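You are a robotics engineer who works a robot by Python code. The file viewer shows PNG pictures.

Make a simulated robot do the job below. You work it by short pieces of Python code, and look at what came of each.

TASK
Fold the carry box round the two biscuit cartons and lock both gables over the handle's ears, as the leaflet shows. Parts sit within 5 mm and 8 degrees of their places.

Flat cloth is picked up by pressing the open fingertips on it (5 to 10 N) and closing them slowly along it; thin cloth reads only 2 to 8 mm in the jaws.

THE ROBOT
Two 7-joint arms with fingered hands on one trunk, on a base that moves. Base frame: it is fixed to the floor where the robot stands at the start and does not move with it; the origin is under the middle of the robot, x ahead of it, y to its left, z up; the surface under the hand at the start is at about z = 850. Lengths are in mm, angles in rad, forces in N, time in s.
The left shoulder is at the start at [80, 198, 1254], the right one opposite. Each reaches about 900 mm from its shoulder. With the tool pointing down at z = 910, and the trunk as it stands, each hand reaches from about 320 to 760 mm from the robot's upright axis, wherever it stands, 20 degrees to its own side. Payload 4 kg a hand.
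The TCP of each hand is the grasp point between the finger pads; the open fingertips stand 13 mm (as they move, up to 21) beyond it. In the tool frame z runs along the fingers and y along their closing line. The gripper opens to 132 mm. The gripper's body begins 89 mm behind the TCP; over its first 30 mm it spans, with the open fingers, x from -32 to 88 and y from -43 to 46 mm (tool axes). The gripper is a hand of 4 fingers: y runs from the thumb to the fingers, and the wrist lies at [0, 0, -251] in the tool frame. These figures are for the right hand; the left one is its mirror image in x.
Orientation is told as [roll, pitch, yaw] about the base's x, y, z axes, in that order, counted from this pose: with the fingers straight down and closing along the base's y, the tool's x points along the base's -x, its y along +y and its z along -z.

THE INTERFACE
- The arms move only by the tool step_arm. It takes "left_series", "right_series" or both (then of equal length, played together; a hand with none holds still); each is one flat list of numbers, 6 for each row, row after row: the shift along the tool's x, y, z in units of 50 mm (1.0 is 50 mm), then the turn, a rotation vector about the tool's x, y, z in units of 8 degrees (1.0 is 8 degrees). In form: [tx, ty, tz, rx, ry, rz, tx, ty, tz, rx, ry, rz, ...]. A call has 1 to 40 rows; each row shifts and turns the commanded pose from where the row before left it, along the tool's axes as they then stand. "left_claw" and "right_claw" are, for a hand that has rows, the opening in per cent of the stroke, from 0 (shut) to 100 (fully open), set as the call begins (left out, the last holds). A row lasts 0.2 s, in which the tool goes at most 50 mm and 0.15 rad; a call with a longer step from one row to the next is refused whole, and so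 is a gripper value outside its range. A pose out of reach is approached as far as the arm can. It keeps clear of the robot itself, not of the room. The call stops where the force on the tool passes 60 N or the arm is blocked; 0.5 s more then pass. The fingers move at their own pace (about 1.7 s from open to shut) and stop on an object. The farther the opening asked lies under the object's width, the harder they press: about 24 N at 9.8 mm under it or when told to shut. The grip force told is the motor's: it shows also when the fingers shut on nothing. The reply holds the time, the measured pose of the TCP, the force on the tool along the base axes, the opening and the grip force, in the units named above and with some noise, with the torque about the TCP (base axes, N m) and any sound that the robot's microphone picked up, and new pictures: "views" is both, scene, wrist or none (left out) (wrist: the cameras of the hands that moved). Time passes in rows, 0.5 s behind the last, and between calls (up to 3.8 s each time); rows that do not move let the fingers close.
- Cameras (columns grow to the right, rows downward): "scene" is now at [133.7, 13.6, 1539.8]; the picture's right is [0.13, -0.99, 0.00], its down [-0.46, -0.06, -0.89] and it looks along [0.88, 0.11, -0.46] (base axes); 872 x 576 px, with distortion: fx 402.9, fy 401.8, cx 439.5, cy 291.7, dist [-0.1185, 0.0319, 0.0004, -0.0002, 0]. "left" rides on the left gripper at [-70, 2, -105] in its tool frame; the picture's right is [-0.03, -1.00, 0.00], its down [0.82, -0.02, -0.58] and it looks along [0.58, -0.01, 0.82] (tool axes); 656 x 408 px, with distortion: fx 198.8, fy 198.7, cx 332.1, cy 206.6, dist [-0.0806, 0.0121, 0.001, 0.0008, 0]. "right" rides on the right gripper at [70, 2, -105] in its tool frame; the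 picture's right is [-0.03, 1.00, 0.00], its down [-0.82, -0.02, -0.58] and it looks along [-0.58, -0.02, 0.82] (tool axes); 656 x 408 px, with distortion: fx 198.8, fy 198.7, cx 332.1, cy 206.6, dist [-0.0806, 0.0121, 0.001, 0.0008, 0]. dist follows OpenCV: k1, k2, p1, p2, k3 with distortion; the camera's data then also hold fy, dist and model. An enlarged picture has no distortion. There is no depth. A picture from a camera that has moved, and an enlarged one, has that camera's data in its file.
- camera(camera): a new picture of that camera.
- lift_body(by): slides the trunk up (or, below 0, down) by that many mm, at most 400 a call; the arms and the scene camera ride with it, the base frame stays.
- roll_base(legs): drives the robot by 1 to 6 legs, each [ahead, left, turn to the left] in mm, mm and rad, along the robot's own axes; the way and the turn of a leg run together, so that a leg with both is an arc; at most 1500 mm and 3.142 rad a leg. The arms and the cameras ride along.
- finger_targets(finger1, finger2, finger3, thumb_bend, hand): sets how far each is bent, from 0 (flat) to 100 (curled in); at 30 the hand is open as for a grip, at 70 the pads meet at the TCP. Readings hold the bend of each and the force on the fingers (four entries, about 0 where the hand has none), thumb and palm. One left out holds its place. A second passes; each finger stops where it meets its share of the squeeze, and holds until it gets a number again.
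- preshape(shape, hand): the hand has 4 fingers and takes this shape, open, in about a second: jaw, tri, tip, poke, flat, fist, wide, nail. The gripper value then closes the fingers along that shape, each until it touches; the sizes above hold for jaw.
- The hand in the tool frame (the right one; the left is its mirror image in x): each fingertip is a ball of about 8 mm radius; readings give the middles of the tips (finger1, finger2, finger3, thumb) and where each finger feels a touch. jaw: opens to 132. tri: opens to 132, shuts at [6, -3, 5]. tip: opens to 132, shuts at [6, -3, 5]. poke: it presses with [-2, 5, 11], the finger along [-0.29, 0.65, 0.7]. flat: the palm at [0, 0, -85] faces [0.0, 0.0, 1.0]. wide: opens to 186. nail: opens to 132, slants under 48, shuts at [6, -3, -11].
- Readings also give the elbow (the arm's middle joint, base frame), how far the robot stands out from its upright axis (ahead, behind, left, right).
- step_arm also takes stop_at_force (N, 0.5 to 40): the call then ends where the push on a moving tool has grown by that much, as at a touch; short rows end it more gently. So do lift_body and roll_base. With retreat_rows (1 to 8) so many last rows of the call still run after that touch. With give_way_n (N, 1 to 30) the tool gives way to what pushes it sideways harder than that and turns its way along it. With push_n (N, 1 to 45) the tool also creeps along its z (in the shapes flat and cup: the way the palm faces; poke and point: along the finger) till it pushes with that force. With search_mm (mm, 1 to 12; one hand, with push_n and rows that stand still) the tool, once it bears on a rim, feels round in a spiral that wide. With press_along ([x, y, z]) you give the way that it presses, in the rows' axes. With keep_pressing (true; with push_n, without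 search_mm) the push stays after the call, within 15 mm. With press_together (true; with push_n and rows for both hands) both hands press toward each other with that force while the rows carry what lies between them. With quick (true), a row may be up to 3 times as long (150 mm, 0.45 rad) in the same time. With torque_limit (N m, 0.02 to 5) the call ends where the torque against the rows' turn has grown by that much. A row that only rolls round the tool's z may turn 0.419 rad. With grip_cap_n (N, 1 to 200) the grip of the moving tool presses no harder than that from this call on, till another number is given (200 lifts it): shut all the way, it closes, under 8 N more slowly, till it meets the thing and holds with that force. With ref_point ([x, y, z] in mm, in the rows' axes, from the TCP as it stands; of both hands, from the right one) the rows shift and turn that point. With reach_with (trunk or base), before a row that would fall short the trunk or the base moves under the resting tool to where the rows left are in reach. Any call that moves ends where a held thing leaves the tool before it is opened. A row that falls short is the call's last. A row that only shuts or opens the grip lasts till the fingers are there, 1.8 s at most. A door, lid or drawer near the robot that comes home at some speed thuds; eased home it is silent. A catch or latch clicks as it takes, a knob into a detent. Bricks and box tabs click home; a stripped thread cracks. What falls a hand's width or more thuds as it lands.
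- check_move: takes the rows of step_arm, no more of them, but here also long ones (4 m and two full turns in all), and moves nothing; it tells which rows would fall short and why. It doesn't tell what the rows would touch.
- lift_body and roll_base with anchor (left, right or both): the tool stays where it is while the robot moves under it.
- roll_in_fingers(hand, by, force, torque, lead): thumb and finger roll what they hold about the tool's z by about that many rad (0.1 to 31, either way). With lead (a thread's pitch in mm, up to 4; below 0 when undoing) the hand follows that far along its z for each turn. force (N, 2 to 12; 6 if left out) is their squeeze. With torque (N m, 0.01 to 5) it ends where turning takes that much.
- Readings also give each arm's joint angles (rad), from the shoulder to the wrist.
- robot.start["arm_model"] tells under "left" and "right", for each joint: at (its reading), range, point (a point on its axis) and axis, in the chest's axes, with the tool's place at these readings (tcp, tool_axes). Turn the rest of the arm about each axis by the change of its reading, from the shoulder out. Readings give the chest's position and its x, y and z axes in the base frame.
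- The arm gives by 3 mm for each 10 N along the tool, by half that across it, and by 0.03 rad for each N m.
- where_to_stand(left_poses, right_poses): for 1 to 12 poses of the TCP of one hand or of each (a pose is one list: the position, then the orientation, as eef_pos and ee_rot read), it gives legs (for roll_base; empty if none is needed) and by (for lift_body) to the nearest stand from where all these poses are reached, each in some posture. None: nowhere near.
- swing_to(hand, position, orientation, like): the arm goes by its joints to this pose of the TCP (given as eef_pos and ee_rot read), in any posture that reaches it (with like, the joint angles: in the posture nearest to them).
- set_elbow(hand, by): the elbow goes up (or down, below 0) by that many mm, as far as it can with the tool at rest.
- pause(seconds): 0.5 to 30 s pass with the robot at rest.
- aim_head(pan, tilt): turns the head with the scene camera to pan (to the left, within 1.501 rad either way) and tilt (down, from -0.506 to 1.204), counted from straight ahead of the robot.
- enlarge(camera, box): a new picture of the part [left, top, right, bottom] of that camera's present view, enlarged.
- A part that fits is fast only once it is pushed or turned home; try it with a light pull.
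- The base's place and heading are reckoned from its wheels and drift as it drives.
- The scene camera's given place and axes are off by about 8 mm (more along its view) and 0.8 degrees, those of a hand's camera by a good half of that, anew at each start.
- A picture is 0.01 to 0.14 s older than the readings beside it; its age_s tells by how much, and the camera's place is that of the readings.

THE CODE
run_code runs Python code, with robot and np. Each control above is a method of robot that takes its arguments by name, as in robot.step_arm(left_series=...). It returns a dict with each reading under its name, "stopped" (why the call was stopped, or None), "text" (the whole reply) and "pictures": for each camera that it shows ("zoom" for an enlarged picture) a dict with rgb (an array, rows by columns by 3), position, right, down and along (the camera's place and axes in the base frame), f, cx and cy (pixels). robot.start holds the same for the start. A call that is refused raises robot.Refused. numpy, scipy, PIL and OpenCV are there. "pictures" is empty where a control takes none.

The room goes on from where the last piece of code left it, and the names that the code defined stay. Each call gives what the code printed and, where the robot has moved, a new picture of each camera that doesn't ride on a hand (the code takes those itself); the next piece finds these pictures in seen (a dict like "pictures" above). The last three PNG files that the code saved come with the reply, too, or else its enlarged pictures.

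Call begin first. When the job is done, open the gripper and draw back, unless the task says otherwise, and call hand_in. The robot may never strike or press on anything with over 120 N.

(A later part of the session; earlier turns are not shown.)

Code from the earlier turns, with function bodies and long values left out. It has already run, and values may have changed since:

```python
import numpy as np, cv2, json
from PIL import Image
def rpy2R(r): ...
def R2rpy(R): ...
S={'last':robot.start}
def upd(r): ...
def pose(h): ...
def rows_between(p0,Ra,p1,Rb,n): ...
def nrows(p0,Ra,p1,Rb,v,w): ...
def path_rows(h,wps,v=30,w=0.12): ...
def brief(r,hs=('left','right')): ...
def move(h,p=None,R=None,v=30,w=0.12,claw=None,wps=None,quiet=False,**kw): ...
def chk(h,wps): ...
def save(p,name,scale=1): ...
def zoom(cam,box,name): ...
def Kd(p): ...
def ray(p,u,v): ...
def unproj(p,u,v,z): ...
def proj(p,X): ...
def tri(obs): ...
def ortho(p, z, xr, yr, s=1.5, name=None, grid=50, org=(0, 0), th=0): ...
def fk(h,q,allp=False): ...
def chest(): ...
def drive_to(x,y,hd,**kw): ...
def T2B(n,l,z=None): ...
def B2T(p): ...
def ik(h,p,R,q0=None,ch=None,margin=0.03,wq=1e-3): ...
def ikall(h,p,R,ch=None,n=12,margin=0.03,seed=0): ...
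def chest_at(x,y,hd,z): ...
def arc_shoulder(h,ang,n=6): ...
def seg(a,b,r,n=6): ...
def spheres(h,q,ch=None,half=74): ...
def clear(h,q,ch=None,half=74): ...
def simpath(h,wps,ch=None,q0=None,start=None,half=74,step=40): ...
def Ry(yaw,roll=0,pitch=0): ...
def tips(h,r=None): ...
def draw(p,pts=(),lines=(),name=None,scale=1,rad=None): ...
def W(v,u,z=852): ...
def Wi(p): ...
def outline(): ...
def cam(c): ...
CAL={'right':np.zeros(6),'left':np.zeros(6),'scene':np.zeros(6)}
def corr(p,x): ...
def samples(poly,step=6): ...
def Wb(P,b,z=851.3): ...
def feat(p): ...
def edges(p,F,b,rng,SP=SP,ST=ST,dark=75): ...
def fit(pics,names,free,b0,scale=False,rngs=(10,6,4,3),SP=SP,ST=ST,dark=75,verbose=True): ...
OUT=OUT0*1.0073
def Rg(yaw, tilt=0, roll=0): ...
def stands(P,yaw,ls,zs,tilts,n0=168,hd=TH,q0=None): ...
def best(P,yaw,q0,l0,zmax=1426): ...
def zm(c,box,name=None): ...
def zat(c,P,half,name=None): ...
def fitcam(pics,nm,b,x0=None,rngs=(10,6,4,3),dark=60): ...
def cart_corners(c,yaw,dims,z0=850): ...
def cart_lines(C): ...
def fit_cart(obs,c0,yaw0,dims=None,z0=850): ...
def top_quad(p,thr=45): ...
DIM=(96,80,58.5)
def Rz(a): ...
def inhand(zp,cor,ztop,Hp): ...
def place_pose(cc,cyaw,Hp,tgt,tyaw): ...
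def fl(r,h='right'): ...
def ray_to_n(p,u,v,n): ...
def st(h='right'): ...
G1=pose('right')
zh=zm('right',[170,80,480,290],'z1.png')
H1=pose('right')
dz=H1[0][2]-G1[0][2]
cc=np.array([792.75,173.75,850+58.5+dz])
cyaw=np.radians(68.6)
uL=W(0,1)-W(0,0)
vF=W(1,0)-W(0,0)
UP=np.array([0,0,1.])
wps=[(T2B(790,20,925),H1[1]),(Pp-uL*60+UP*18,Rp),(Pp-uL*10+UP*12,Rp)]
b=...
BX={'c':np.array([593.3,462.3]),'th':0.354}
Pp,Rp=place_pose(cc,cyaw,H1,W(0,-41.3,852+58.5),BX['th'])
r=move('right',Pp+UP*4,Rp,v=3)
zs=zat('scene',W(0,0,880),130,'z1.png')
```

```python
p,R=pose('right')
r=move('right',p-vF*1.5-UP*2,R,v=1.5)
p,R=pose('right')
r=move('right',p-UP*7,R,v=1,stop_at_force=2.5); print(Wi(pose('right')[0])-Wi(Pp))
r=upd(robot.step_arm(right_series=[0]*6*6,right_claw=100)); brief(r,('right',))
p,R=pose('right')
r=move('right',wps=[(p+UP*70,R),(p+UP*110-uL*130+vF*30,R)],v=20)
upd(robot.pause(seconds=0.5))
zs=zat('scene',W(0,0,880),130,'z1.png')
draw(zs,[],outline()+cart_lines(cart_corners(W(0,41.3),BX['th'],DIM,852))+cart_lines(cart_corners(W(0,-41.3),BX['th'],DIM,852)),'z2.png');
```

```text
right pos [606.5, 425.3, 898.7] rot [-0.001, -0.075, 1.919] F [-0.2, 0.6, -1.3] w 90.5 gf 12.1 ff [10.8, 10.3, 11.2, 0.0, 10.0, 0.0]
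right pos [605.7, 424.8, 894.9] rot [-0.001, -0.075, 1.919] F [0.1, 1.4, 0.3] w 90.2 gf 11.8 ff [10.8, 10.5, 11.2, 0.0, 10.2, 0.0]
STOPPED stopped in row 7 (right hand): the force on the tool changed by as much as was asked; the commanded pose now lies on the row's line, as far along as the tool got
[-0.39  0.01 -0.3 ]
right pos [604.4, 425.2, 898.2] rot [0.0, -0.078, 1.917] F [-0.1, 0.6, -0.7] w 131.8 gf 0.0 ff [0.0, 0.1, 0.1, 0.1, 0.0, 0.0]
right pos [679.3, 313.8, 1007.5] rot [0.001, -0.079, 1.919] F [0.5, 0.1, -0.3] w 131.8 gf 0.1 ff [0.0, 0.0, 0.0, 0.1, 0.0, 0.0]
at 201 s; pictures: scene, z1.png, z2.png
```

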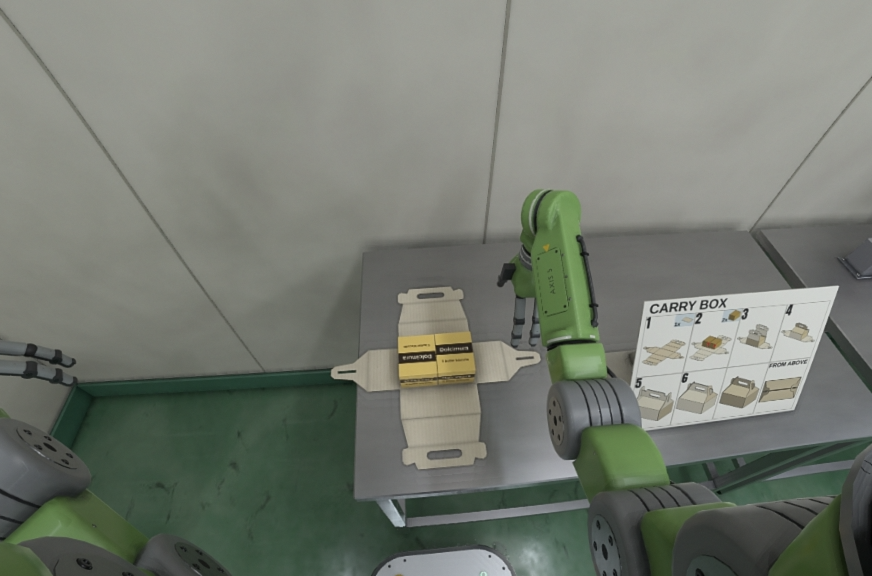

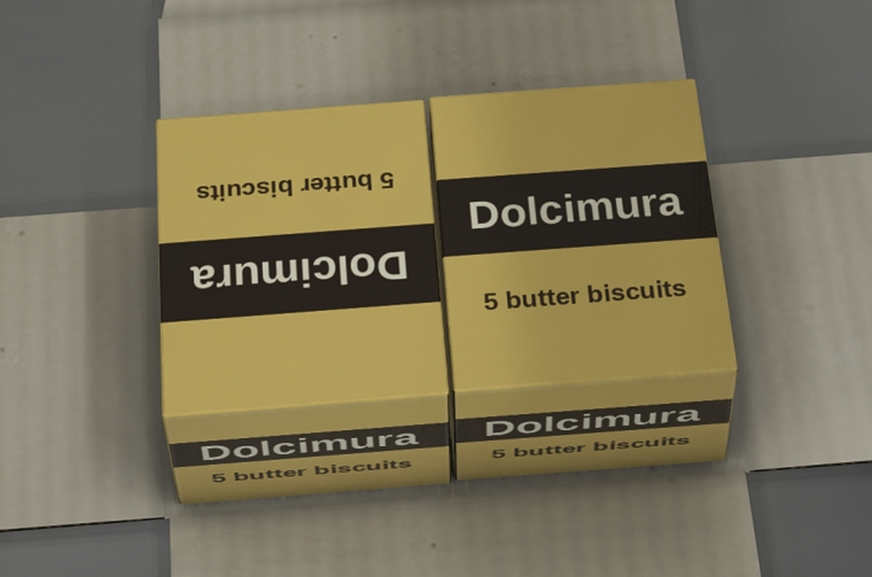

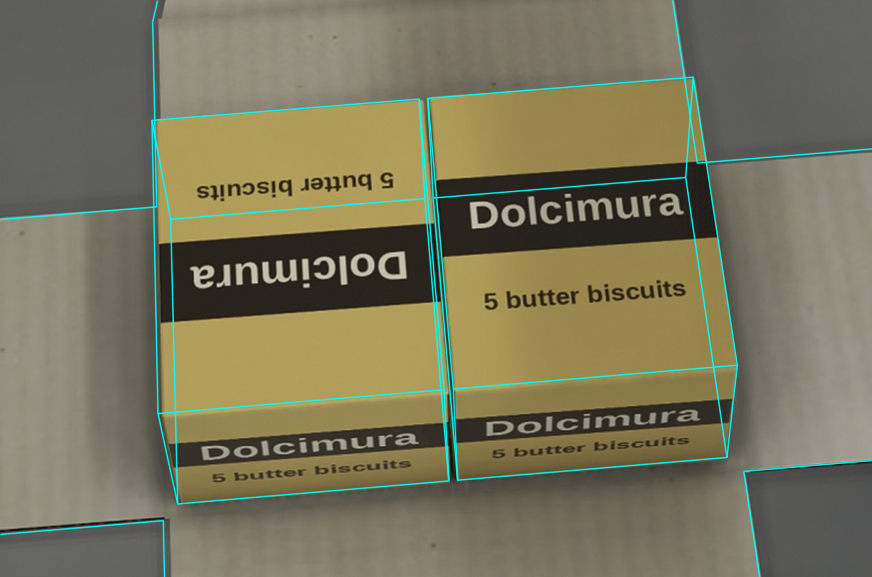

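```python
p,R=pose('right')
move('right',W(0,-190,1000),Ry(BX['th']+np.pi),v=20)
r=upd(robot.preshape(shape='nail',hand='right')); print(r['right_fingertips'],r['right_gripper_width'],r['right_bend'])
ims=[];ims2=[]
for cl in (60,36,25,12,0):
    r=upd(robot.step_arm(right_series=[0]*6*4,right_claw=cl)); print(cl,r['right_fingertips'],r['right_gripper_width'],r['right_bend'])
    if cl in (36,12):
        ims.append(zm('right',[200,80,460,260])['rgb'])
        ims2.append(zat('scene',pose('right')[0],100)['rgb'])
Image.fromarray(np.hstack(ims)).save('c.png'); Image.fromarray(np.hstack(ims2)).save('s.png')
```

```text
right pos [658.8, 282.9, 1000.1] rot [-0.006, -0.005, -2.781] F [0.1, -0.1, -0.8] w 131.8 gf 0.0 ff [0.1, 0.0, 0.0, 0.0, 0.0, 0.0]
[[18.0, 73.3, 5.7], [-18.2, 74.2, 5.5], [-17.8, -73.8, 4.9], [17.8, -73.7, 5.2]] 131.8 [30.0, 30.0, 30.0, 30.0]
60 [[17.8, 46.9, 5.0], [-18.5, 48.3, 4.9], [-17.5, -46.9, 5.3], [18.1, -46.8, 5.4]] 78.9 [46.0, 46.0, 46.0, 47.0]
36 [[17.8, 30.9, -11.1], [-18.0, 30.6, -11.0], [-18.3, -30.7, -11.2], [18.1, -31.1, -10.8]] 47.7 [60.0, 59.0, 60.0, 42.0]
25 [[17.5, 24.1, -11.0], [-18.2, 24.4, -11.0], [-17.9, -23.9, -11.0], [17.5, -24.2, -10.5]] 31.9 [65.0, 65.0, 65.0, 50.0]
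12 [[18.0, 15.9, -11.4], [-17.6, 16.0, -10.6], [-17.8, -15.8, -11.2], [17.9, -15.9, -10.8]] 14.5 [71.0, 71.0, 71.0, 55.0]
0 [[18.1, 5.5, -11.4], [-17.8, 5.2, -12.3], [-18.1, -5.2, -10.6], [18.4, -6.4, -11.6]] 0.0 [76.0, 76.0, 76.0, 86.0]
at 214 s; pictures: scene, c.png, s.png
```

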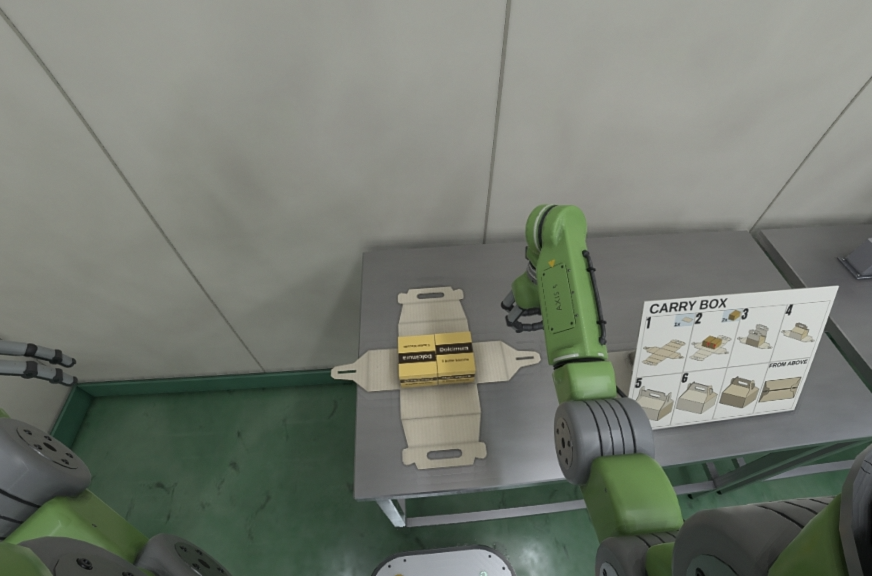

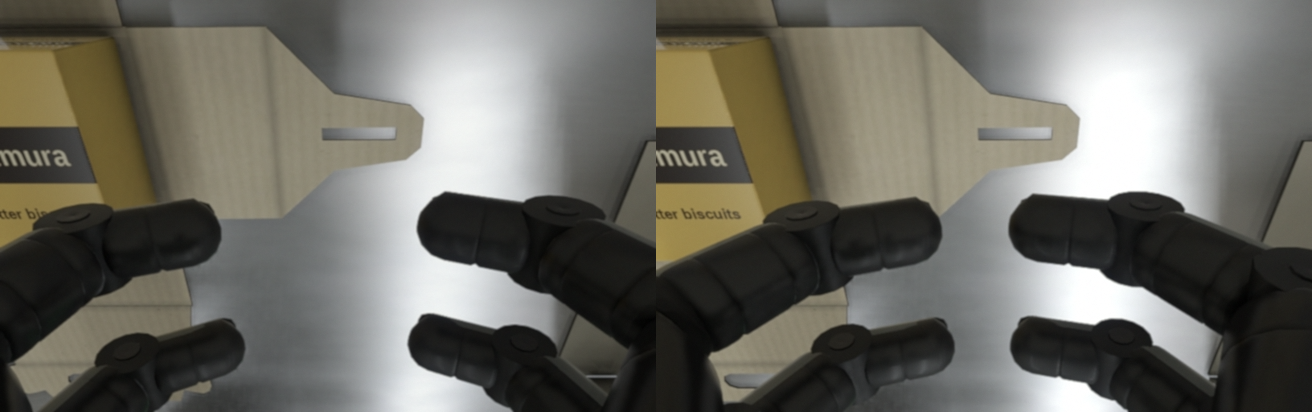

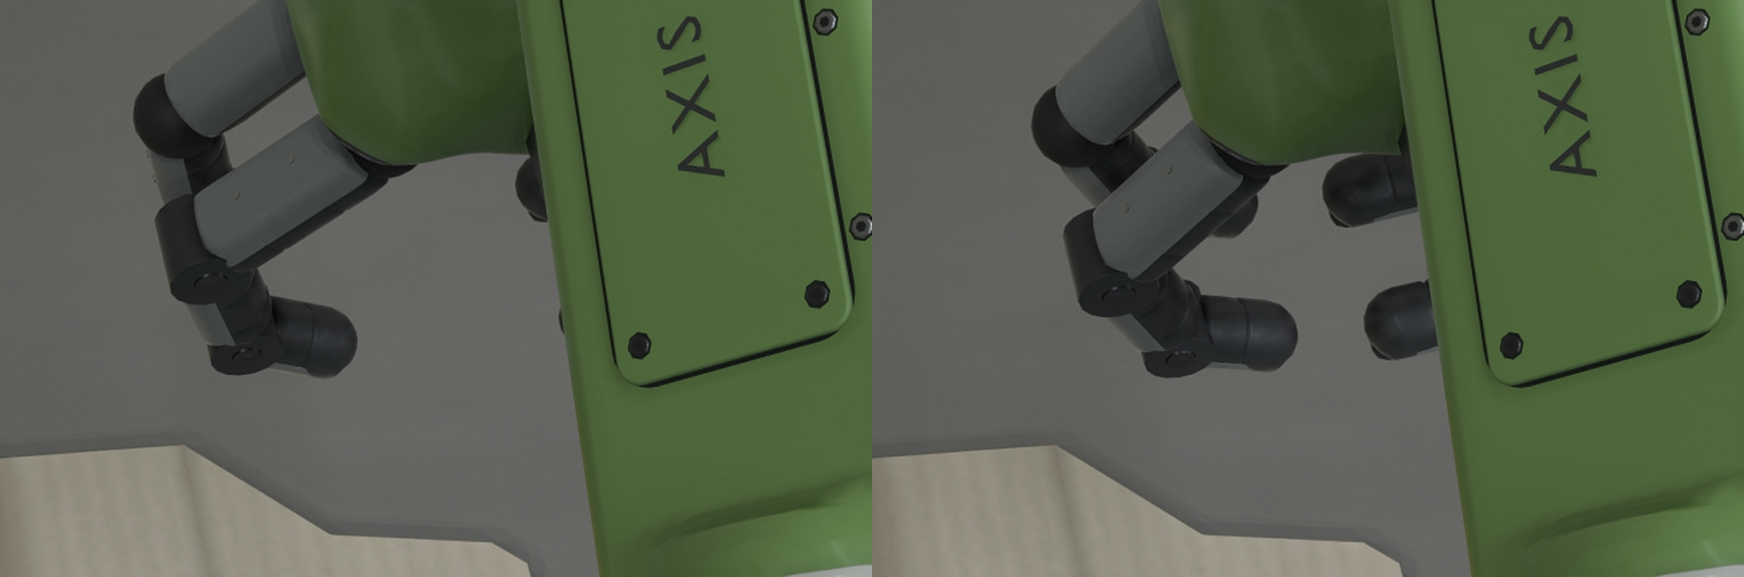

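```python
r=upd(robot.step_arm(right_series=[0]*6*2,right_claw=25))
p,R=pose('right')
move('right',W(0,-230,1010),Ry(BX['th']+np.pi/2),v=20)
r=upd(robot.lift_body(by=-90,anchor='right')); brief(r); print(r['left_joint angles'])
th=BX['th']
wps=arc_shoulder('left',-0.7,4)+[(W(0,190,990),Ry(th+np.pi/2))]
simpath('left',wps); r=chk('left',wps)
for yw in (0,np.pi/2,-np.pi/2): print(yw,ikall('left',W(0,125,880),Ry(th+yw)))
```

```text
right pos [672.1, 246.8, 1011.2] rot [-0.003, 0.005, 1.926] F [-0.4, 0.2, -0.8] w 32.6 gf 0.0 ff [0.1, 0.1, 0.1, 0.0, 0.0, 0.1]
left pos [221.9, 995.5, 1125.6] rot [0.0, 0.0, 0.847] F [-0.4, -0.7, -0.1] w 132.1 gf 0.0 ff [0.0, 0.0, 0.0, 0.1, 0.0, 0.0]
right pos [672.1, 246.4, 1011.6] rot [-0.001, 0.006, 1.928] F [0.0, 0.6, 0.6] w 32.6 gf 0.1 ff [0.0, 0.0, 0.0, 0.1, 0.0, 0.1]
[0.934, 0.257, 1.438, 0.276, 1.054, -2.585, 2.192]
  -> [ 590.  818. 1126.] q [ 0.75  0.27  1.42  0.28  1.05 -2.58  2.19] err 0 0.00 clear leaflet,wall,table [674. 401. 308.]
  -> [ 646.  751. 1126.] q [ 0.58  0.27  1.42  0.28  1.05 -2.58  2.19] err 0 0.00 clear leaflet,wall,table [666. 342. 308.]
  -> [ 689.  674. 1126.] q [ 0.4   0.27  1.42  0.28  1.05 -2.58  2.19] err 0 0.00 clear leaflet,wall,table [659. 298. 308.]
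  -> [ 719.  591. 1126.] q [ 0.23  0.27  1.42  0.28  1.05 -2.58  2.19] err 0 0.00 clear leaflet,wall,table [623. 269. 308.]
  -> [702. 443. 990.] q [ 0.16 -0.21  1.63  0.06  0.8  -1.56  2.97] err 57 0.56 clear leaflet,wall,table [557. 270. 147.]
left hand would fall short: row 6, 7 (row 6: joint 3, 4, 7 at its end (1 is at the shoulder); short by 25.0 mm and 0.209 rad; another posture of the arm reaches the last pose; with reach_with the robot looks for a place from which the rows are in reach)
left fingertips at the last pose, as now bent (base frame): [[450.0, 630.0, 986.0], [462.0, 596.0, 986.0], [601.0, 647.0, 987.0], [589.0, 681.0, 987.0]]
0 [array([-0.21,  0.12,  0.8 ,  0.68,  2.51,  1.95, -1.99]), array([-0.21,  0.1 ,  0.86,  0.61,  0.62, -1.92,  2.41])]
1.5707963267948966 [array([-0.21,  0.17,  0.64,  0.84,  2.47,  2.02, -0.46]), array([-0.21,  0.23,  0.45,  1.01,  0.71, -2.09, -2.21])]
-1.5707963267948966 [array([-0.21,  0.14,  0.71,  0.77,  0.66, -1.99,  0.88]), array([-0.21,  0.19,  0.57,  0.91,  2.45,  2.05,  2.67])]
at 221 s; pictures: scene
```

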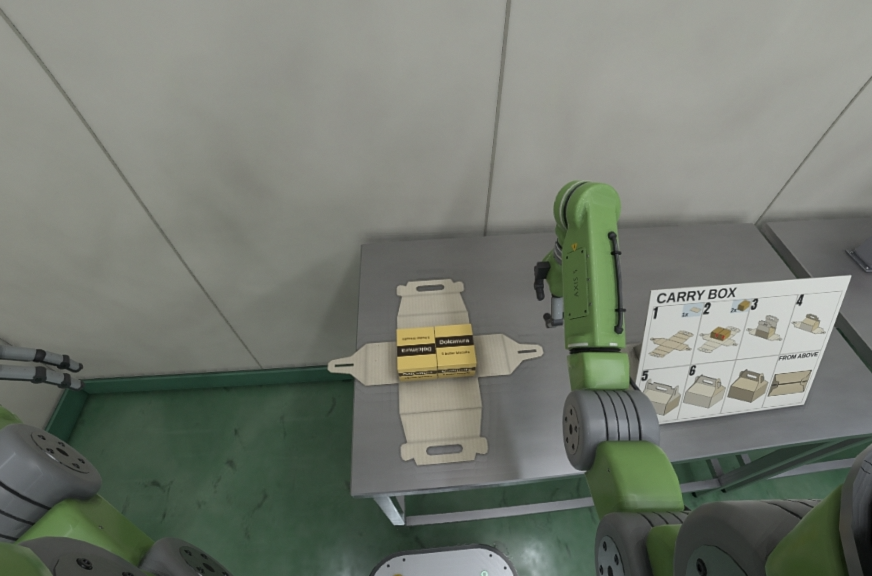

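```python
for nm,P,R in [('pin',W(0,125,866),Rg(th+np.pi/2,0.3)),('g45',W(-80,100,970),Rg(th+np.pi/2,0.8)),('g70',W(-80,230,840),Rg(th+np.pi/2,1.2)),('hold',W(-80,20,980),Rg(th+np.pi/2,0.4)),('view',W(0,190,1000),Rg(th+np.pi/2,0.2))]:
    print(nm,ikall('left',P,R,n=16))
```

```text
pin [array([-0.05,  0.07,  1.19,  0.06,  0.77, -1.57, -2.69]), array([-0.05,  0.13,  0.65,  0.81,  2.83,  1.9 , -0.55])]
g45 [array([ 0.14, -0.07,  0.5 ,  1.43,  1.72, -2.37, -2.13])]
g70 []
hold [array([-0.27, -0.44,  1.63,  0.48,  0.99, -1.89, -2.24]), array([-0.27, -0.18,  0.9 ,  1.23,  2.71,  2.29, -0.43])]
view [array([ 0.03, -0.03,  1.59,  0.06,  0.86, -1.99, -2.49]), array([ 0.03,  0.27,  0.44,  1.34,  1.49, -2.83, -1.79]), array([ 0.03,  0.03,  1.04,  0.83,  2.42,  2.44, -0.89])]
at 221 s; pictures: none, as the robot has not moved
```

```python
wps=arc_shoulder('left',-0.6,3)+[(W(20,230,1010),Ry(th))]
simpath('left',wps); move('left',wps=wps,v=35)
calL=[]
for (v,u,z,yw,tl) in [(120,120,960,th,0),(0,160,960,th-np.pi/2,0),(-60,140,970,th-np.pi,0),(0,170,940,th-1.5*np.pi,0.1),(0,170,1000,th-1.5*np.pi,0.4)]:
    wp=[(W(v,u,z),Rg(yw,tl))]
    r=chk('left',wp)
    if 'every row' not in r['text']: break
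    move('left',wps=wp,v=30,w=0.14); upd(robot.pause(seconds=0.5)); print(S['last']['left_joint angles'])
    calL.append(cam('left'))
ims=[draw(p,[],outline()) for p in calL]; ims.append(ims[-1]*0)
Image.fromarray(np.vstack([np.hstack(ims[i:i+2]) for i in range(0,len(ims)-1,2)])).save('c.png')
```

```text
-> [ 599.  809. 1126.] q [ 0.73  0.27  1.42  0.28  1.05 -2.58  2.19] err 0 0.00 clear leaflet,wall,table [673. 392. 308.]
  -> [ 660.  729. 1126.] q [ 0.53  0.27  1.42  0.28  1.05 -2.58  2.19] err 0 0.00 clear leaflet,wall,table [664. 328. 308.]
  -> [ 704.  639. 1126.] q [ 0.33  0.27  1.42  0.28  1.05 -2.58  2.19] err 0 0.00 clear leaflet,wall,table [654. 284. 308.]
  -> [ 720.  483. 1010.] q [ 0.01  0.07  1.28  0.44  0.8  -2.24  2.37] err 0 0.00 clear leaflet,wall,table [515. 267. 192.]
left pos [531.5, 682.6, 1012.1] rot [0.005, 0.001, 0.353] F [0.6, -0.1, 0.4] w 132.1 gf 0.0 ff [0.0, 0.1, 0.1, 0.0, 0.0, 0.1]
every row is in reach
left fingertips at the last pose, as now bent (base frame): [[655.0, 693.0, 955.0], [621.0, 680.0, 955.0], [673.0, 541.0, 955.0], [706.0, 554.0, 955.0]]
left pos [665.8, 618.1, 960.0] rot [0.001, 0.0, 0.355] F [-0.6, -0.3, -0.3] w 132.1 gf 0.0 ff [0.1, 0.1, 0.0, 0.0, 0.0, 0.0]
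[-0.173, 0.815, 0.515, 0.187, 0.574, -1.827, 2.328]
every row is in reach
left fingertips at the last pose, as now bent (base frame): [[611.0, 620.0, 955.0], [598.0, 654.0, 955.0], [459.0, 603.0, 955.0], [472.0, 569.0, 955.0]]
left pos [536.4, 611.6, 960.4] rot [0.003, -0.007, -1.217] F [-1.1, -0.3, 0.5] w 132.1 gf 0.1 ff [0.0, 0.0, 0.0, 0.0, 0.0, 0.0]
[-0.134, -0.023, 1.134, 0.702, 0.829, -2.274, 0.97]
every row is in reach
left fingertips at the last pose, as now bent (base frame): [[496.0, 497.0, 965.0], [530.0, 509.0, 965.0], [478.0, 648.0, 965.0], [445.0, 636.0, 965.0]]
left pos [485.3, 572.7, 971.0] rot [0.001, 0.0, -2.787] F [0.7, -0.5, 0.3] w 132.1 gf 0.1 ff [0.1, 0.0, 0.1, 0.0, 0.0, 0.0]
[-0.206, -0.23, 1.147, 1.021, 0.995, -2.513, -0.36]
every row is in reach
left fingertips at the last pose, as now bent (base frame): [[458.0, 614.0, 932.0], [471.0, 580.0, 936.0], [610.0, 632.0, 936.0], [597.0, 665.0, 932.0]]
left pos [534.8, 623.3, 938.6] rot [0.002, 0.095, 1.921] F [0.4, -0.3, -0.1] w 132.1 gf 0.0 ff [0.0, 0.2, 0.1, 0.0, 0.1, 0.1]
[-0.061, 0.136, 0.648, 1.126, 1.031, -2.433, -2.103]
every row is in reach
left fingertips at the last pose, as now bent (base frame): [[459.0, 610.0, 989.0], [471.0, 579.0, 1003.0], [609.0, 631.0, 1003.0], [598.0, 662.0, 989.0]]
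left pos [532.8, 622.8, 1001.3] rot [-0.002, 0.405, 1.926] F [-0.4, 0.8, -1.5] w 132.1 gf 0.1 ff [0.1, 0.0, 0.1, 0.0, 0.1, 0.0]
[0.098, 0.079, 0.855, 1.019, 1.461, -2.55, -2.04]
at 239 s; pictures: scene, c.png
```

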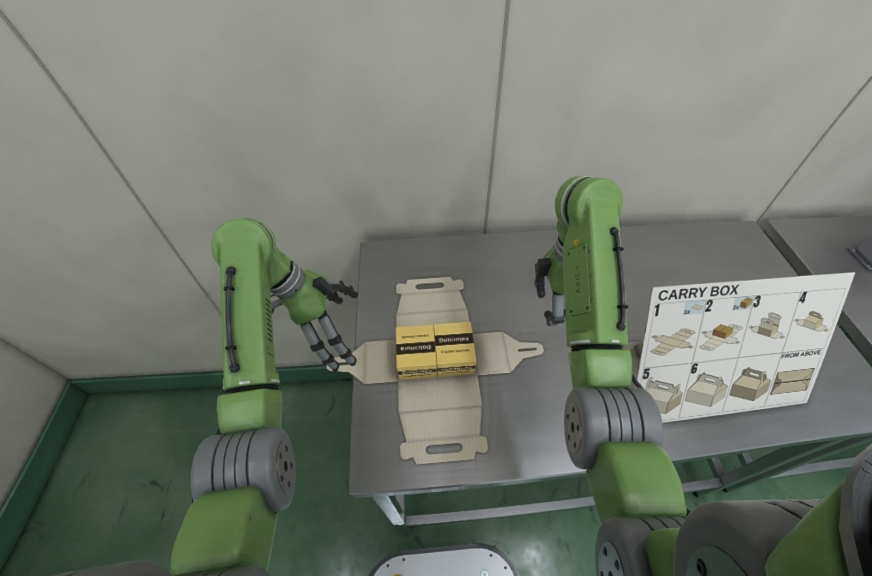

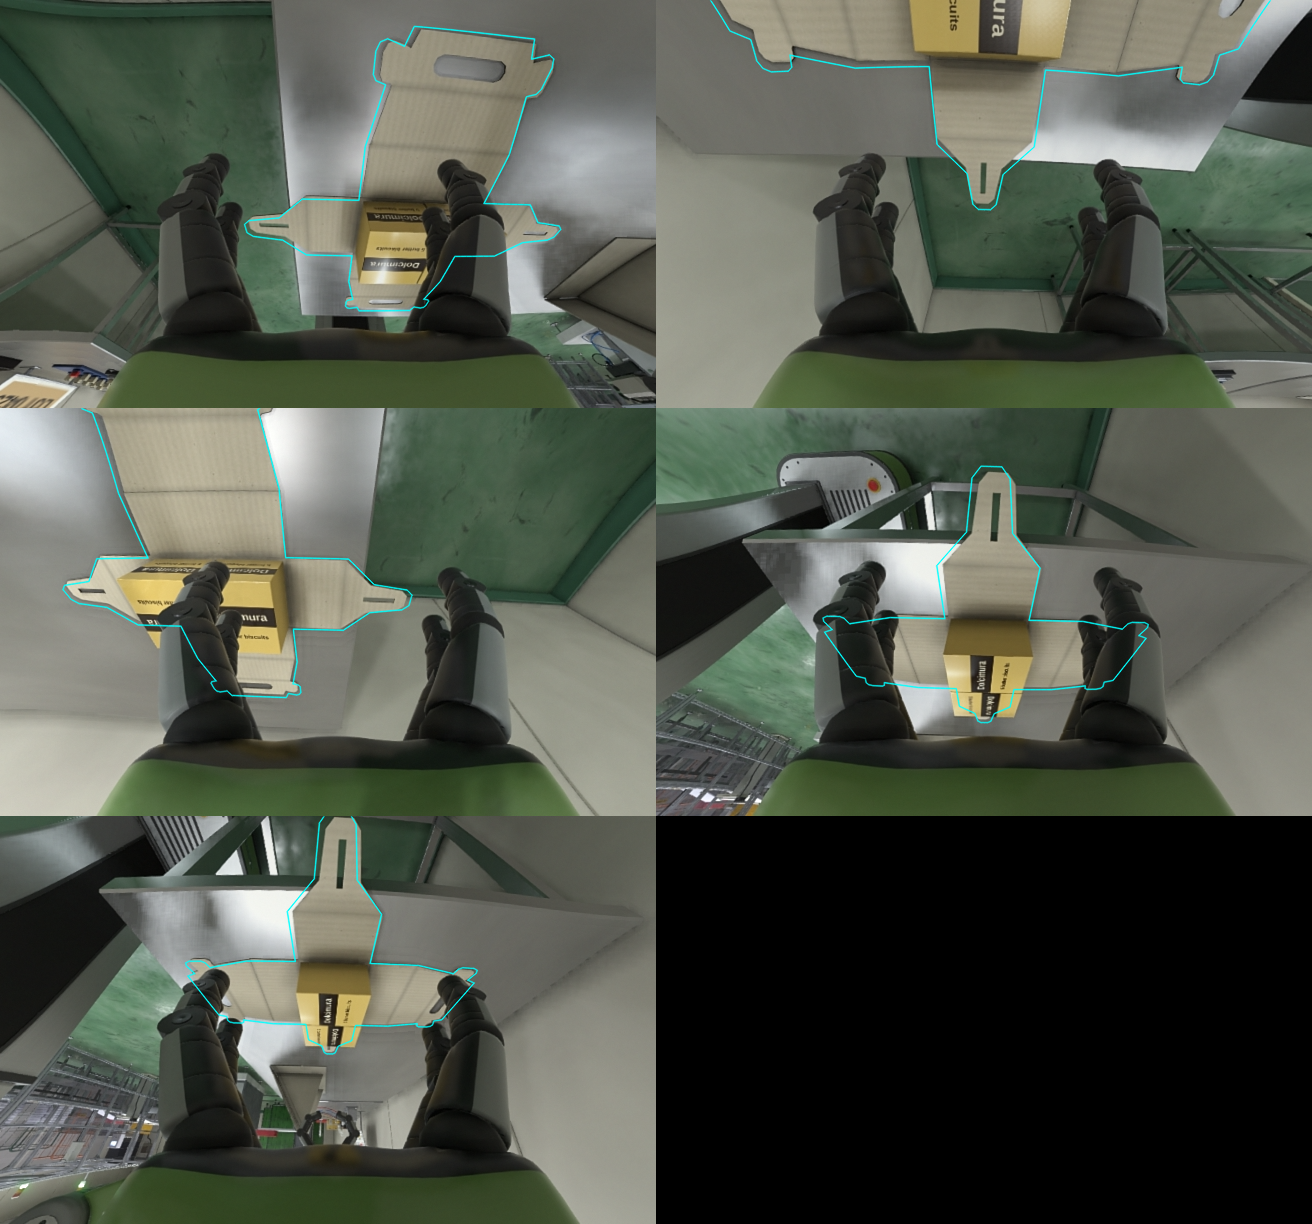

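```python
b,X=fit(calL,['left']*len(calL),['left'],[*BX['c'],BX['th'],1],rngs=(8,6,4,3),dark=60)
CAL['left']=X['left']
print(BX)
move('left',W(0,170,1010),Rg(th+np.pi/2,0.9),v=20)
move('right',W(0,-20,1030),Rg(th+np.pi/2,0.0),v=25)
upd(robot.pause(seconds=0.5))
zl=zat('left',pose('right')[0]+UP*35,110,'z1.png'); draw(zl,tips('right'),[],'z1.png',2,rad=8);
```

```text
n [92, 70, 124, 40, 67] medres 0.48 b [594.32 459.29] [708.48 249.45] th 0.3377 scale 1.0000 {'left': array([-0.87,  2.89, -3.6 ,  0.2 ,  0.73,  0.78])}
{'c': array([593.3, 462.3]), 'th': 0.354}
left pos [537.0, 621.1, 1011.0] rot [-0.002, 0.899, 1.92] F [-0.2, 0.6, 0.0] w 132.1 gf 0.1 ff [0.0, 0.1, 0.0, 0.0, 0.0, 0.0]
right pos [599.7, 443.2, 1030.4] rot [-0.003, 0.002, 1.929] F [0.6, 0.1, 0.3] w 32.6 gf 0.1 ff [0.1, 0.0, 0.0, 0.0, 0.0, 0.0]
at 244 s; pictures: scene, z1.png
```

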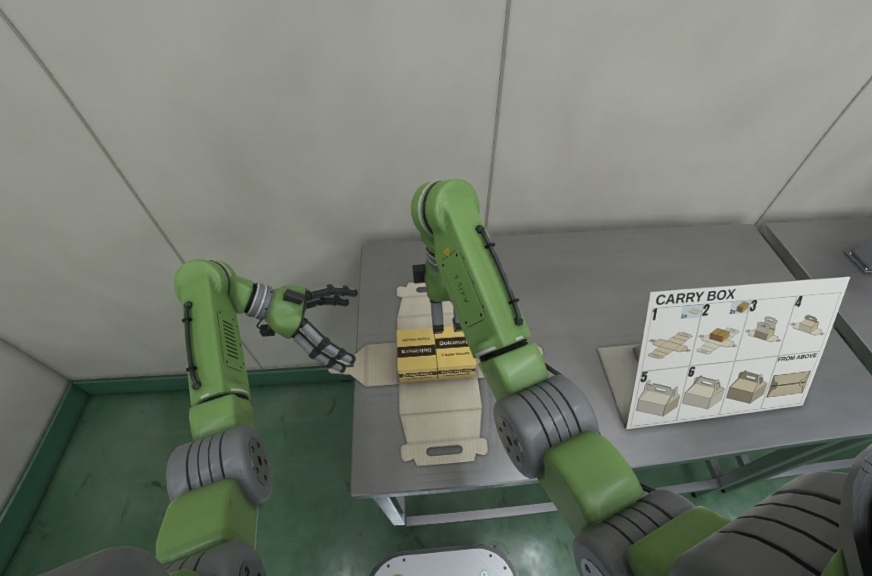

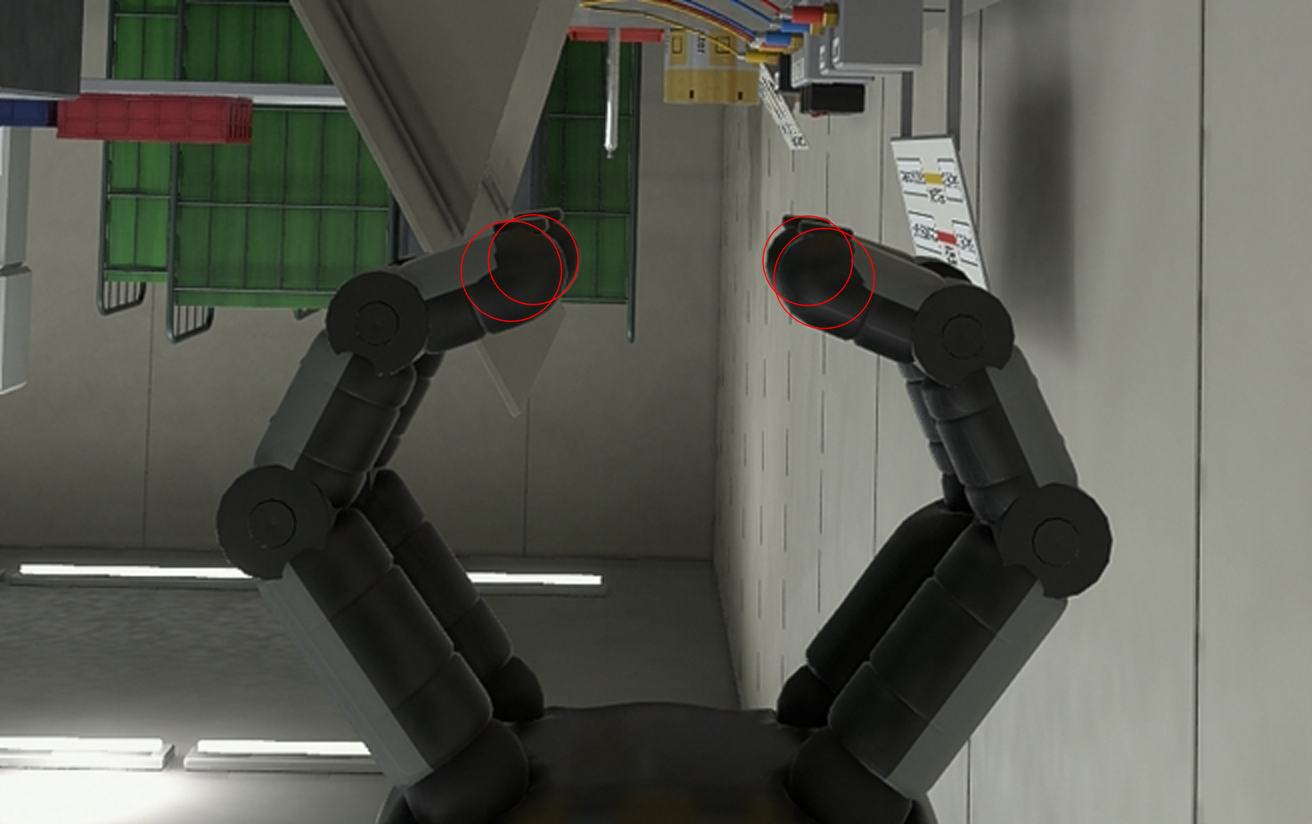

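```python
move('right',W(0,-230,1010),Rg(th+np.pi/2,0.0),v=30)
wps=[(W(-100,60,990),Rg(th+np.pi/2,0.1)),(W(-125,0,930),Rg(th+np.pi/2,0)),(W(-125,0,880),Rg(th+np.pi/2,0))]
simpath('left',wps+[(W(-200,0,865),None)]); r=chk('left',wps+[(W(-200,0,865),None)])
if 'every row' in r['text']:
    move('left',wps=wps,v=25,claw=55)
    r=move('left',W(-125,0,855),None,v=3,stop_at_force=3); print(r.get('left_touch'))
```

```text
right pos [673.2, 246.0, 1008.4] rot [0.001, -0.002, 1.918] F [-0.5, 0.6, -0.1] w 32.6 gf 0.0 ff [0.1, 0.0, 0.0, 0.0, 0.0, 0.0]
  -> [606. 309. 990.] q [-0.36 -0.21  0.95  1.28  1.17 -2.61 -1.66] err 0 0.00 clear leaflet,wall,table [390. 311. 155.]
  -> [584. 248. 930.] q [-0.58 -0.11  0.74  1.24  0.9  -2.39 -1.65] err 0 0.00 clear leaflet,wall,table [317. 399. 112.]
  -> [584. 248. 880.] q [-0.58 -0.06  0.59  1.22  0.77 -2.18 -1.79] err 0 0.00 clear leaflet,wall,table [315. 414.  62.]
  -> [509. 246. 865.] q [-0.7  -0.28  0.63  1.39  0.76 -2.17 -1.68] err 0 0.00 clear leaflet,wall,table [316. 451.  47.]
every row is in reach
left fingertips at the last pose, as now bent (base frame): [[329.0, 384.0, 860.0], [342.0, 351.0, 861.0], [481.0, 402.0, 860.0], [468.0, 436.0, 860.0]]
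left pos [476.5, 419.0, 879.0] rot [0.001, 0.002, 1.929] F [0.9, 0.3, -0.4] w 73.1 gf 0.2 ff [0.0, 0.0, 0.1, 0.0, 0.0, 0.0]
left pos [476.5, 420.6, 866.9] rot [0.001, 0.002, 1.929] F [-0.6, -0.3, -0.5] w 73.2 gf 0.0 ff [0.0, 0.0, 0.0, 0.0, 0.0, 0.0]
STOPPED stopped in row 7 (left hand): the force on the tool changed by as much as was asked; the commanded pose now lies on the row's line, as far along as the tool got
None
at 252 s; pictures: scene
```

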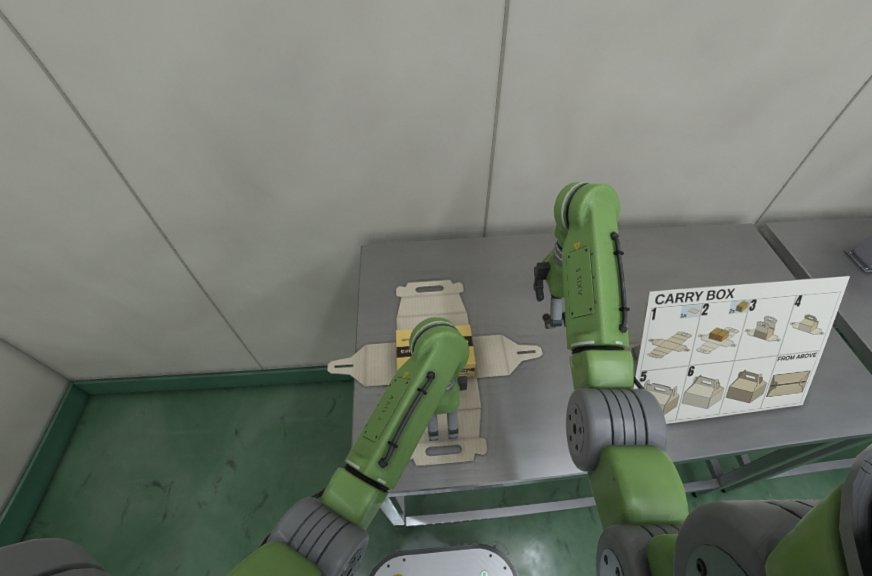

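```python
r=upd(robot.step_arm(left_series=[0]*6*6,push_n=7)); brief(r,('left',))
p,R=pose('left')
r=move('left',p-vF*76,R,v=6,push_n=7)
p,R=pose('left')
r=move('left',wps=[(p+UP*30,R),(p+UP*110,R),(W(-76,170,980),Rg(th+np.pi/2,0.25))],v=20)
BX['c']=BX['c']-vF[:2]*76
upd(robot.aim_head(pan=0,tilt=1.0)); upd(robot.pause(seconds=0.5))
zs=zat('scene',W(0,0),380)
b,_=fit([zs['raw']],['scene'],[],[*BX['c'],BX['th'],1],rngs=(12,10,6,3,2),dark=60)
BX={'c':b[:2],'th':b[2]}
def carts(): return cart_lines(cart_corners(W(0,41.3),BX['th'],DIM,852))+cart_lines(cart_corners(W(0,-41.3),BX['th'],DIM,852))
draw(zs,[],outline()+carts(),'z1.png');
```

```text
left pos [476.3, 420.3, 866.6] rot [0.001, 0.004, 1.929] F [-1.0, -1.0, 6.4] w 72.9 gf 0.1 ff [5.2, 0.2, 1.2, 0.0, 0.1, 0.0]
left pos [406.2, 393.8, 866.4] rot [-0.001, 0.007, 1.931] F [0.7, 1.5, 5.7] w 75.1 gf 0.1 ff [0.0, 4.6, 1.9, 0.0, 0.0, 0.1]
left pos [462.1, 595.0, 977.1] rot [-0.002, 0.244, 1.919] F [0.2, 0.0, 0.1] w 73.3 gf 0.1 ff [0.1, 0.0, 0.0, 0.1, 0.0, 0.0]
n [178] medres 0.24 b [539.26 444.77] [651.64 252.95] th 0.3757 scale 1.0000 {}
at 262 s; pictures: scene, z1.png
```

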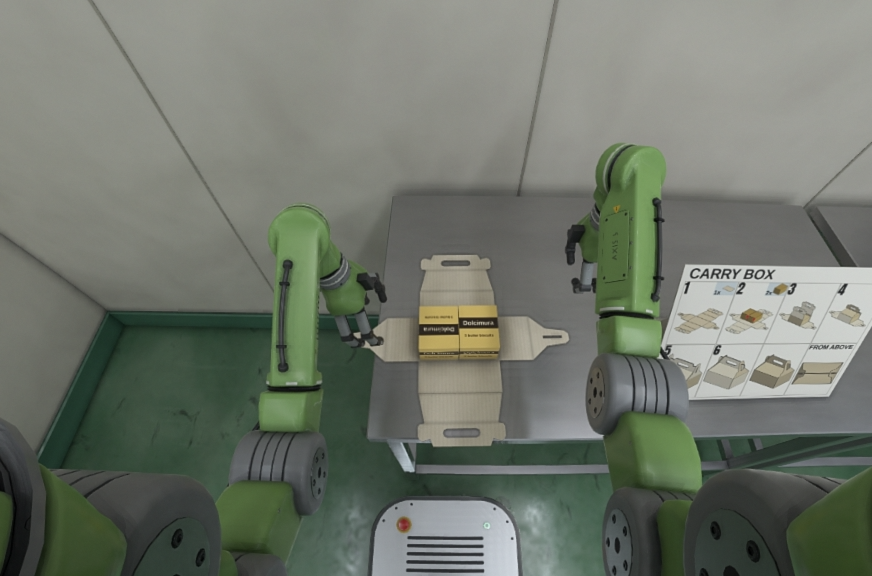

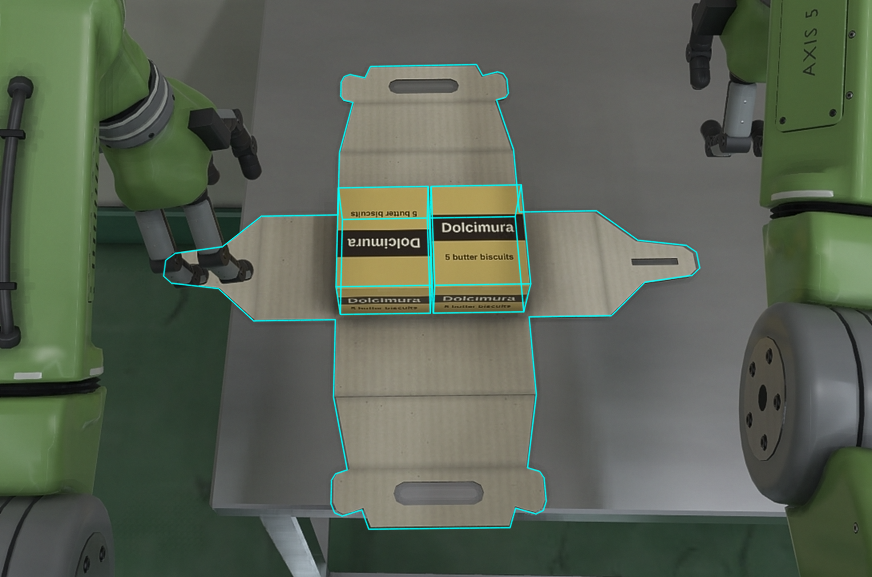

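```python
th=BX['th']; uL=W(0,1)-W(0,0); vF=W(1,0)-W(0,0)
wps=[(W(-100,60,980),Rg(th+np.pi/2,0.1)),(W(-122,0,940),Rg(th+np.pi/2,0)),(W(-122,0,875),Rg(th+np.pi/2,0))]
r=chk('left',wps+[(W(-165,0,865),None)])
if 'every row' in r['text']:
    move('left',wps=wps,v=25,claw=55)
    r=move('left',W(-122,0,860),None,v=3,stop_at_force=3)
    r=upd(robot.step_arm(left_series=[0]*6*6,push_n=10)); brief(r,('left',))
    p,R=pose('left')
    r=move('left',p-vF*38,Rz(-0.02)@R,v=4,push_n=10)
    p,R=pose('left')
    r=move('left',wps=[(p+UP*30,R),(p+UP*110,R),(W(-38,170,980),Rg(th+np.pi/2,0.25))],v=20)
    BX['c']=BX['c']-vF[:2]*35
    upd(robot.pause(seconds=0.5))
    zs=zat('scene',W(0,0),380)
    b,_=fit([zs['raw']],['scene'],[],[*BX['c'],BX['th'],1],rngs=(12,10,6,3,2),dark=60)
    BX={'c':b[:2],'th':b[2]}
    draw(zs,[],outline()+carts(),'z1.png');
```

```text
every row is in reach
left fingertips at the last pose, as now bent (base frame): [[339.0, 384.0, 861.0], [351.0, 350.0, 861.0], [434.0, 383.0, 861.0], [421.0, 416.0, 861.0]]
left pos [427.1, 398.3, 875.0] rot [0.004, -0.001, 1.952] F [0.0, 0.2, -0.1] w 73.3 gf 0.0 ff [0.0, 0.0, 0.1, 0.0, 0.1, 0.0]
left pos [424.8, 400.9, 867.4] rot [0.002, 0.001, 1.952] F [1.0, -0.4, 0.7] w 73.5 gf 0.0 ff [0.0, 0.0, 0.9, 0.1, 0.0, 0.1]
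STOPPED stopped in row 6 (left hand): the force on the tool changed by as much as was asked; the commanded pose now lies on the row's line, as far along as the tool got
left pos [425.9, 399.5, 866.3] rot [0.0, 0.004, 1.952] F [-2.6, 0.1, 11.2] w 72.7 gf 0.1 ff [2.9, 0.9, 6.6, 0.0, 0.0, 0.1]
left pos [393.2, 386.7, 866.5] rot [0.0, 0.004, 1.933] F [4.2, 0.5, 10.0] w 71.7 gf 0.0 ff [7.7, 0.7, 3.5, 0.0, 0.0, 0.0]
left pos [440.6, 587.9, 974.0] rot [0.003, 0.24, 1.942] F [-0.4, 0.4, 0.2] w 73.5 gf 0.2 ff [0.1, 0.0, 0.0, 0.1, 0.1, 0.0]
n [168] medres 0.20 b [521.14 438.06] [632.33 252.27] th 0.3767 scale 1.0000 {}
at 276 s; pictures: scene, z1.png
```

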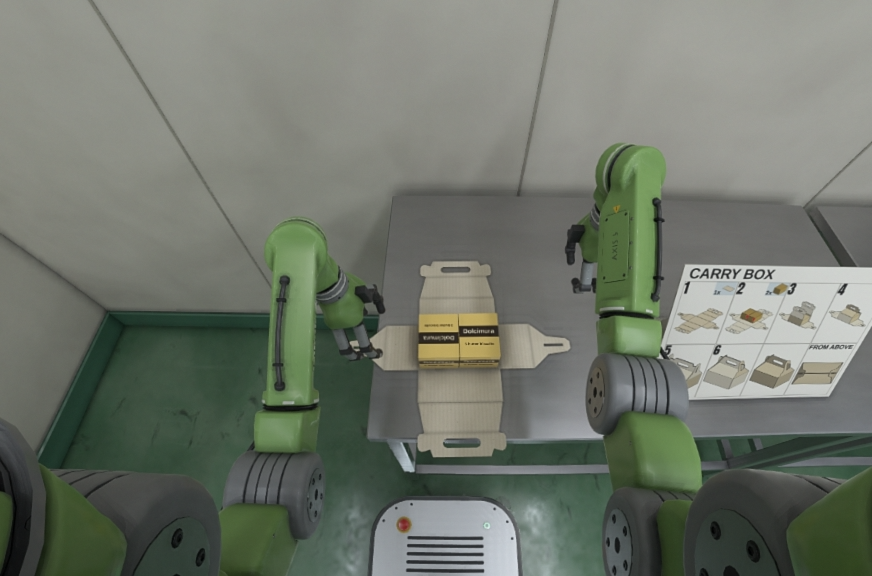

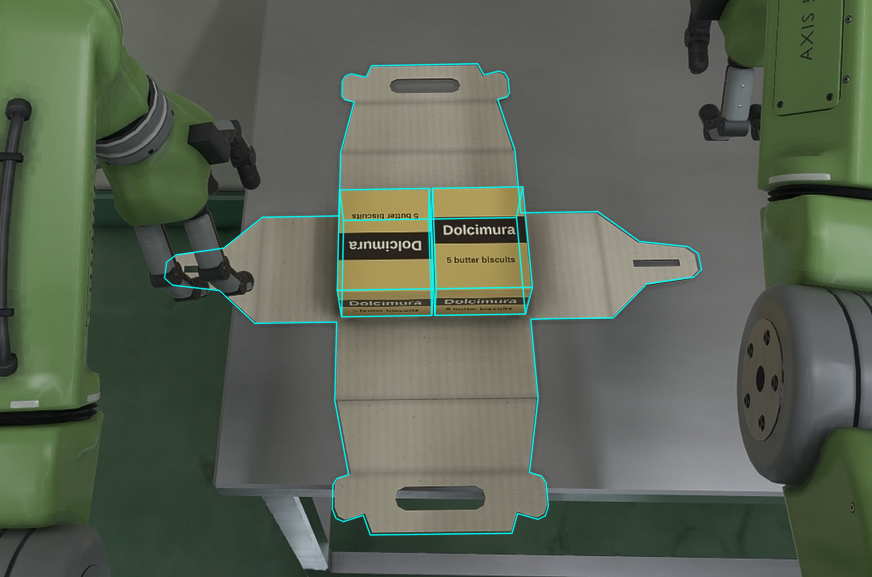

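```python
g=T2B(168,345); r=drive_to(g[0],g[1],0.35)
r=upd(robot.lift_body(by=-60)); brief(r); print(r['chest position'])
zs=zat('scene',W(0,0),380)
b,_=fit([zs['raw']],['scene'],[],[*BX['c'],BX['th'],1],rngs=(12,10,6,3,2),dark=60)
BX={'c':b[:2],'th':b[2]}; th=BX['th']; uL=W(0,1)-W(0,0); vF=W(1,0)-W(0,0)
Rn=Rg(th+np.pi/2,0)
wps=[(W(150,-90,950),Rn),(W(220.5,0,900),Rn)]
simpath('right',wps+[(W(220.5,0,848),Rn)]); r=chk('right',wps+[(W(220.5,0,848),Rn)])
if 'every row' in r['text']:
    move('right',wps=wps,v=25,claw=22); upd(robot.pause(seconds=0.5))
    pr=cam('right'); b,_=fit([pr],['right'],[],[*BX['c'],BX['th'],1],rngs=(8,6,4,3))
    draw(corr(pr,CAL['right']),tips('right'),[Wb(OUT,b)],'c.png',1.5,rad=8)
```

```text
base [54.6, 379.5, 0.345] None
left pos [427.0, 667.1, 914.4] rot [0.005, 0.249, 1.946] F [-0.9, 0.1, -0.4] w 73.5 gf 0.1 ff [0.0, 0.0, 0.0, 0.0, 0.1, 0.0]
right pos [661.0, 327.2, 951.6] rot [-0.002, -0.002, 1.926] F [0.3, -0.7, -1.3] w 32.6 gf 0.1 ff [0.0, 0.1, 0.1, 0.0, 0.0, 0.0]
[56.5, 380.6, 1345.6]
n [169] medres 0.17 b [522.15 438.11] [633.31 252.  ] th 0.3762 scale 1.0000 {}
  -> [788. 171. 950.] q [-0.01  0.41  0.65  0.82  2.22  2.41 -0.93] err 0 0.00 clear leaflet,wall,table [176. 209. 132.]
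  -> [853. 265. 900.] q [-0.16  1.01  0.04  0.46  2.56  1.83 -0.44] err 0 0.00 clear leaflet,wall,table [243. 144.  82.]
  -> [853. 265. 848.] q [-0.16  1.18 -0.21  0.33  2.7   1.52 -0.31] err 4 0.02 clear leaflet,wall,table [286. 144.  33.]
right hand would fall short: row 3 (row 3: the arm is stretched; short by 24.0 mm and 0.0 rad; the last pose is in reach with the trunk moved by -50.0 mm; with reach_with the robot looks for a place from which the rows are in reach)
right fingertips at the last pose, as now bent (base frame): [[712.0, 495.0, 858.0], [698.0, 528.0, 858.0], [745.0, 546.0, 858.0], [758.0, 513.0, 857.0]]
at 279 s; pictures: scene, 313_zoom.png
```

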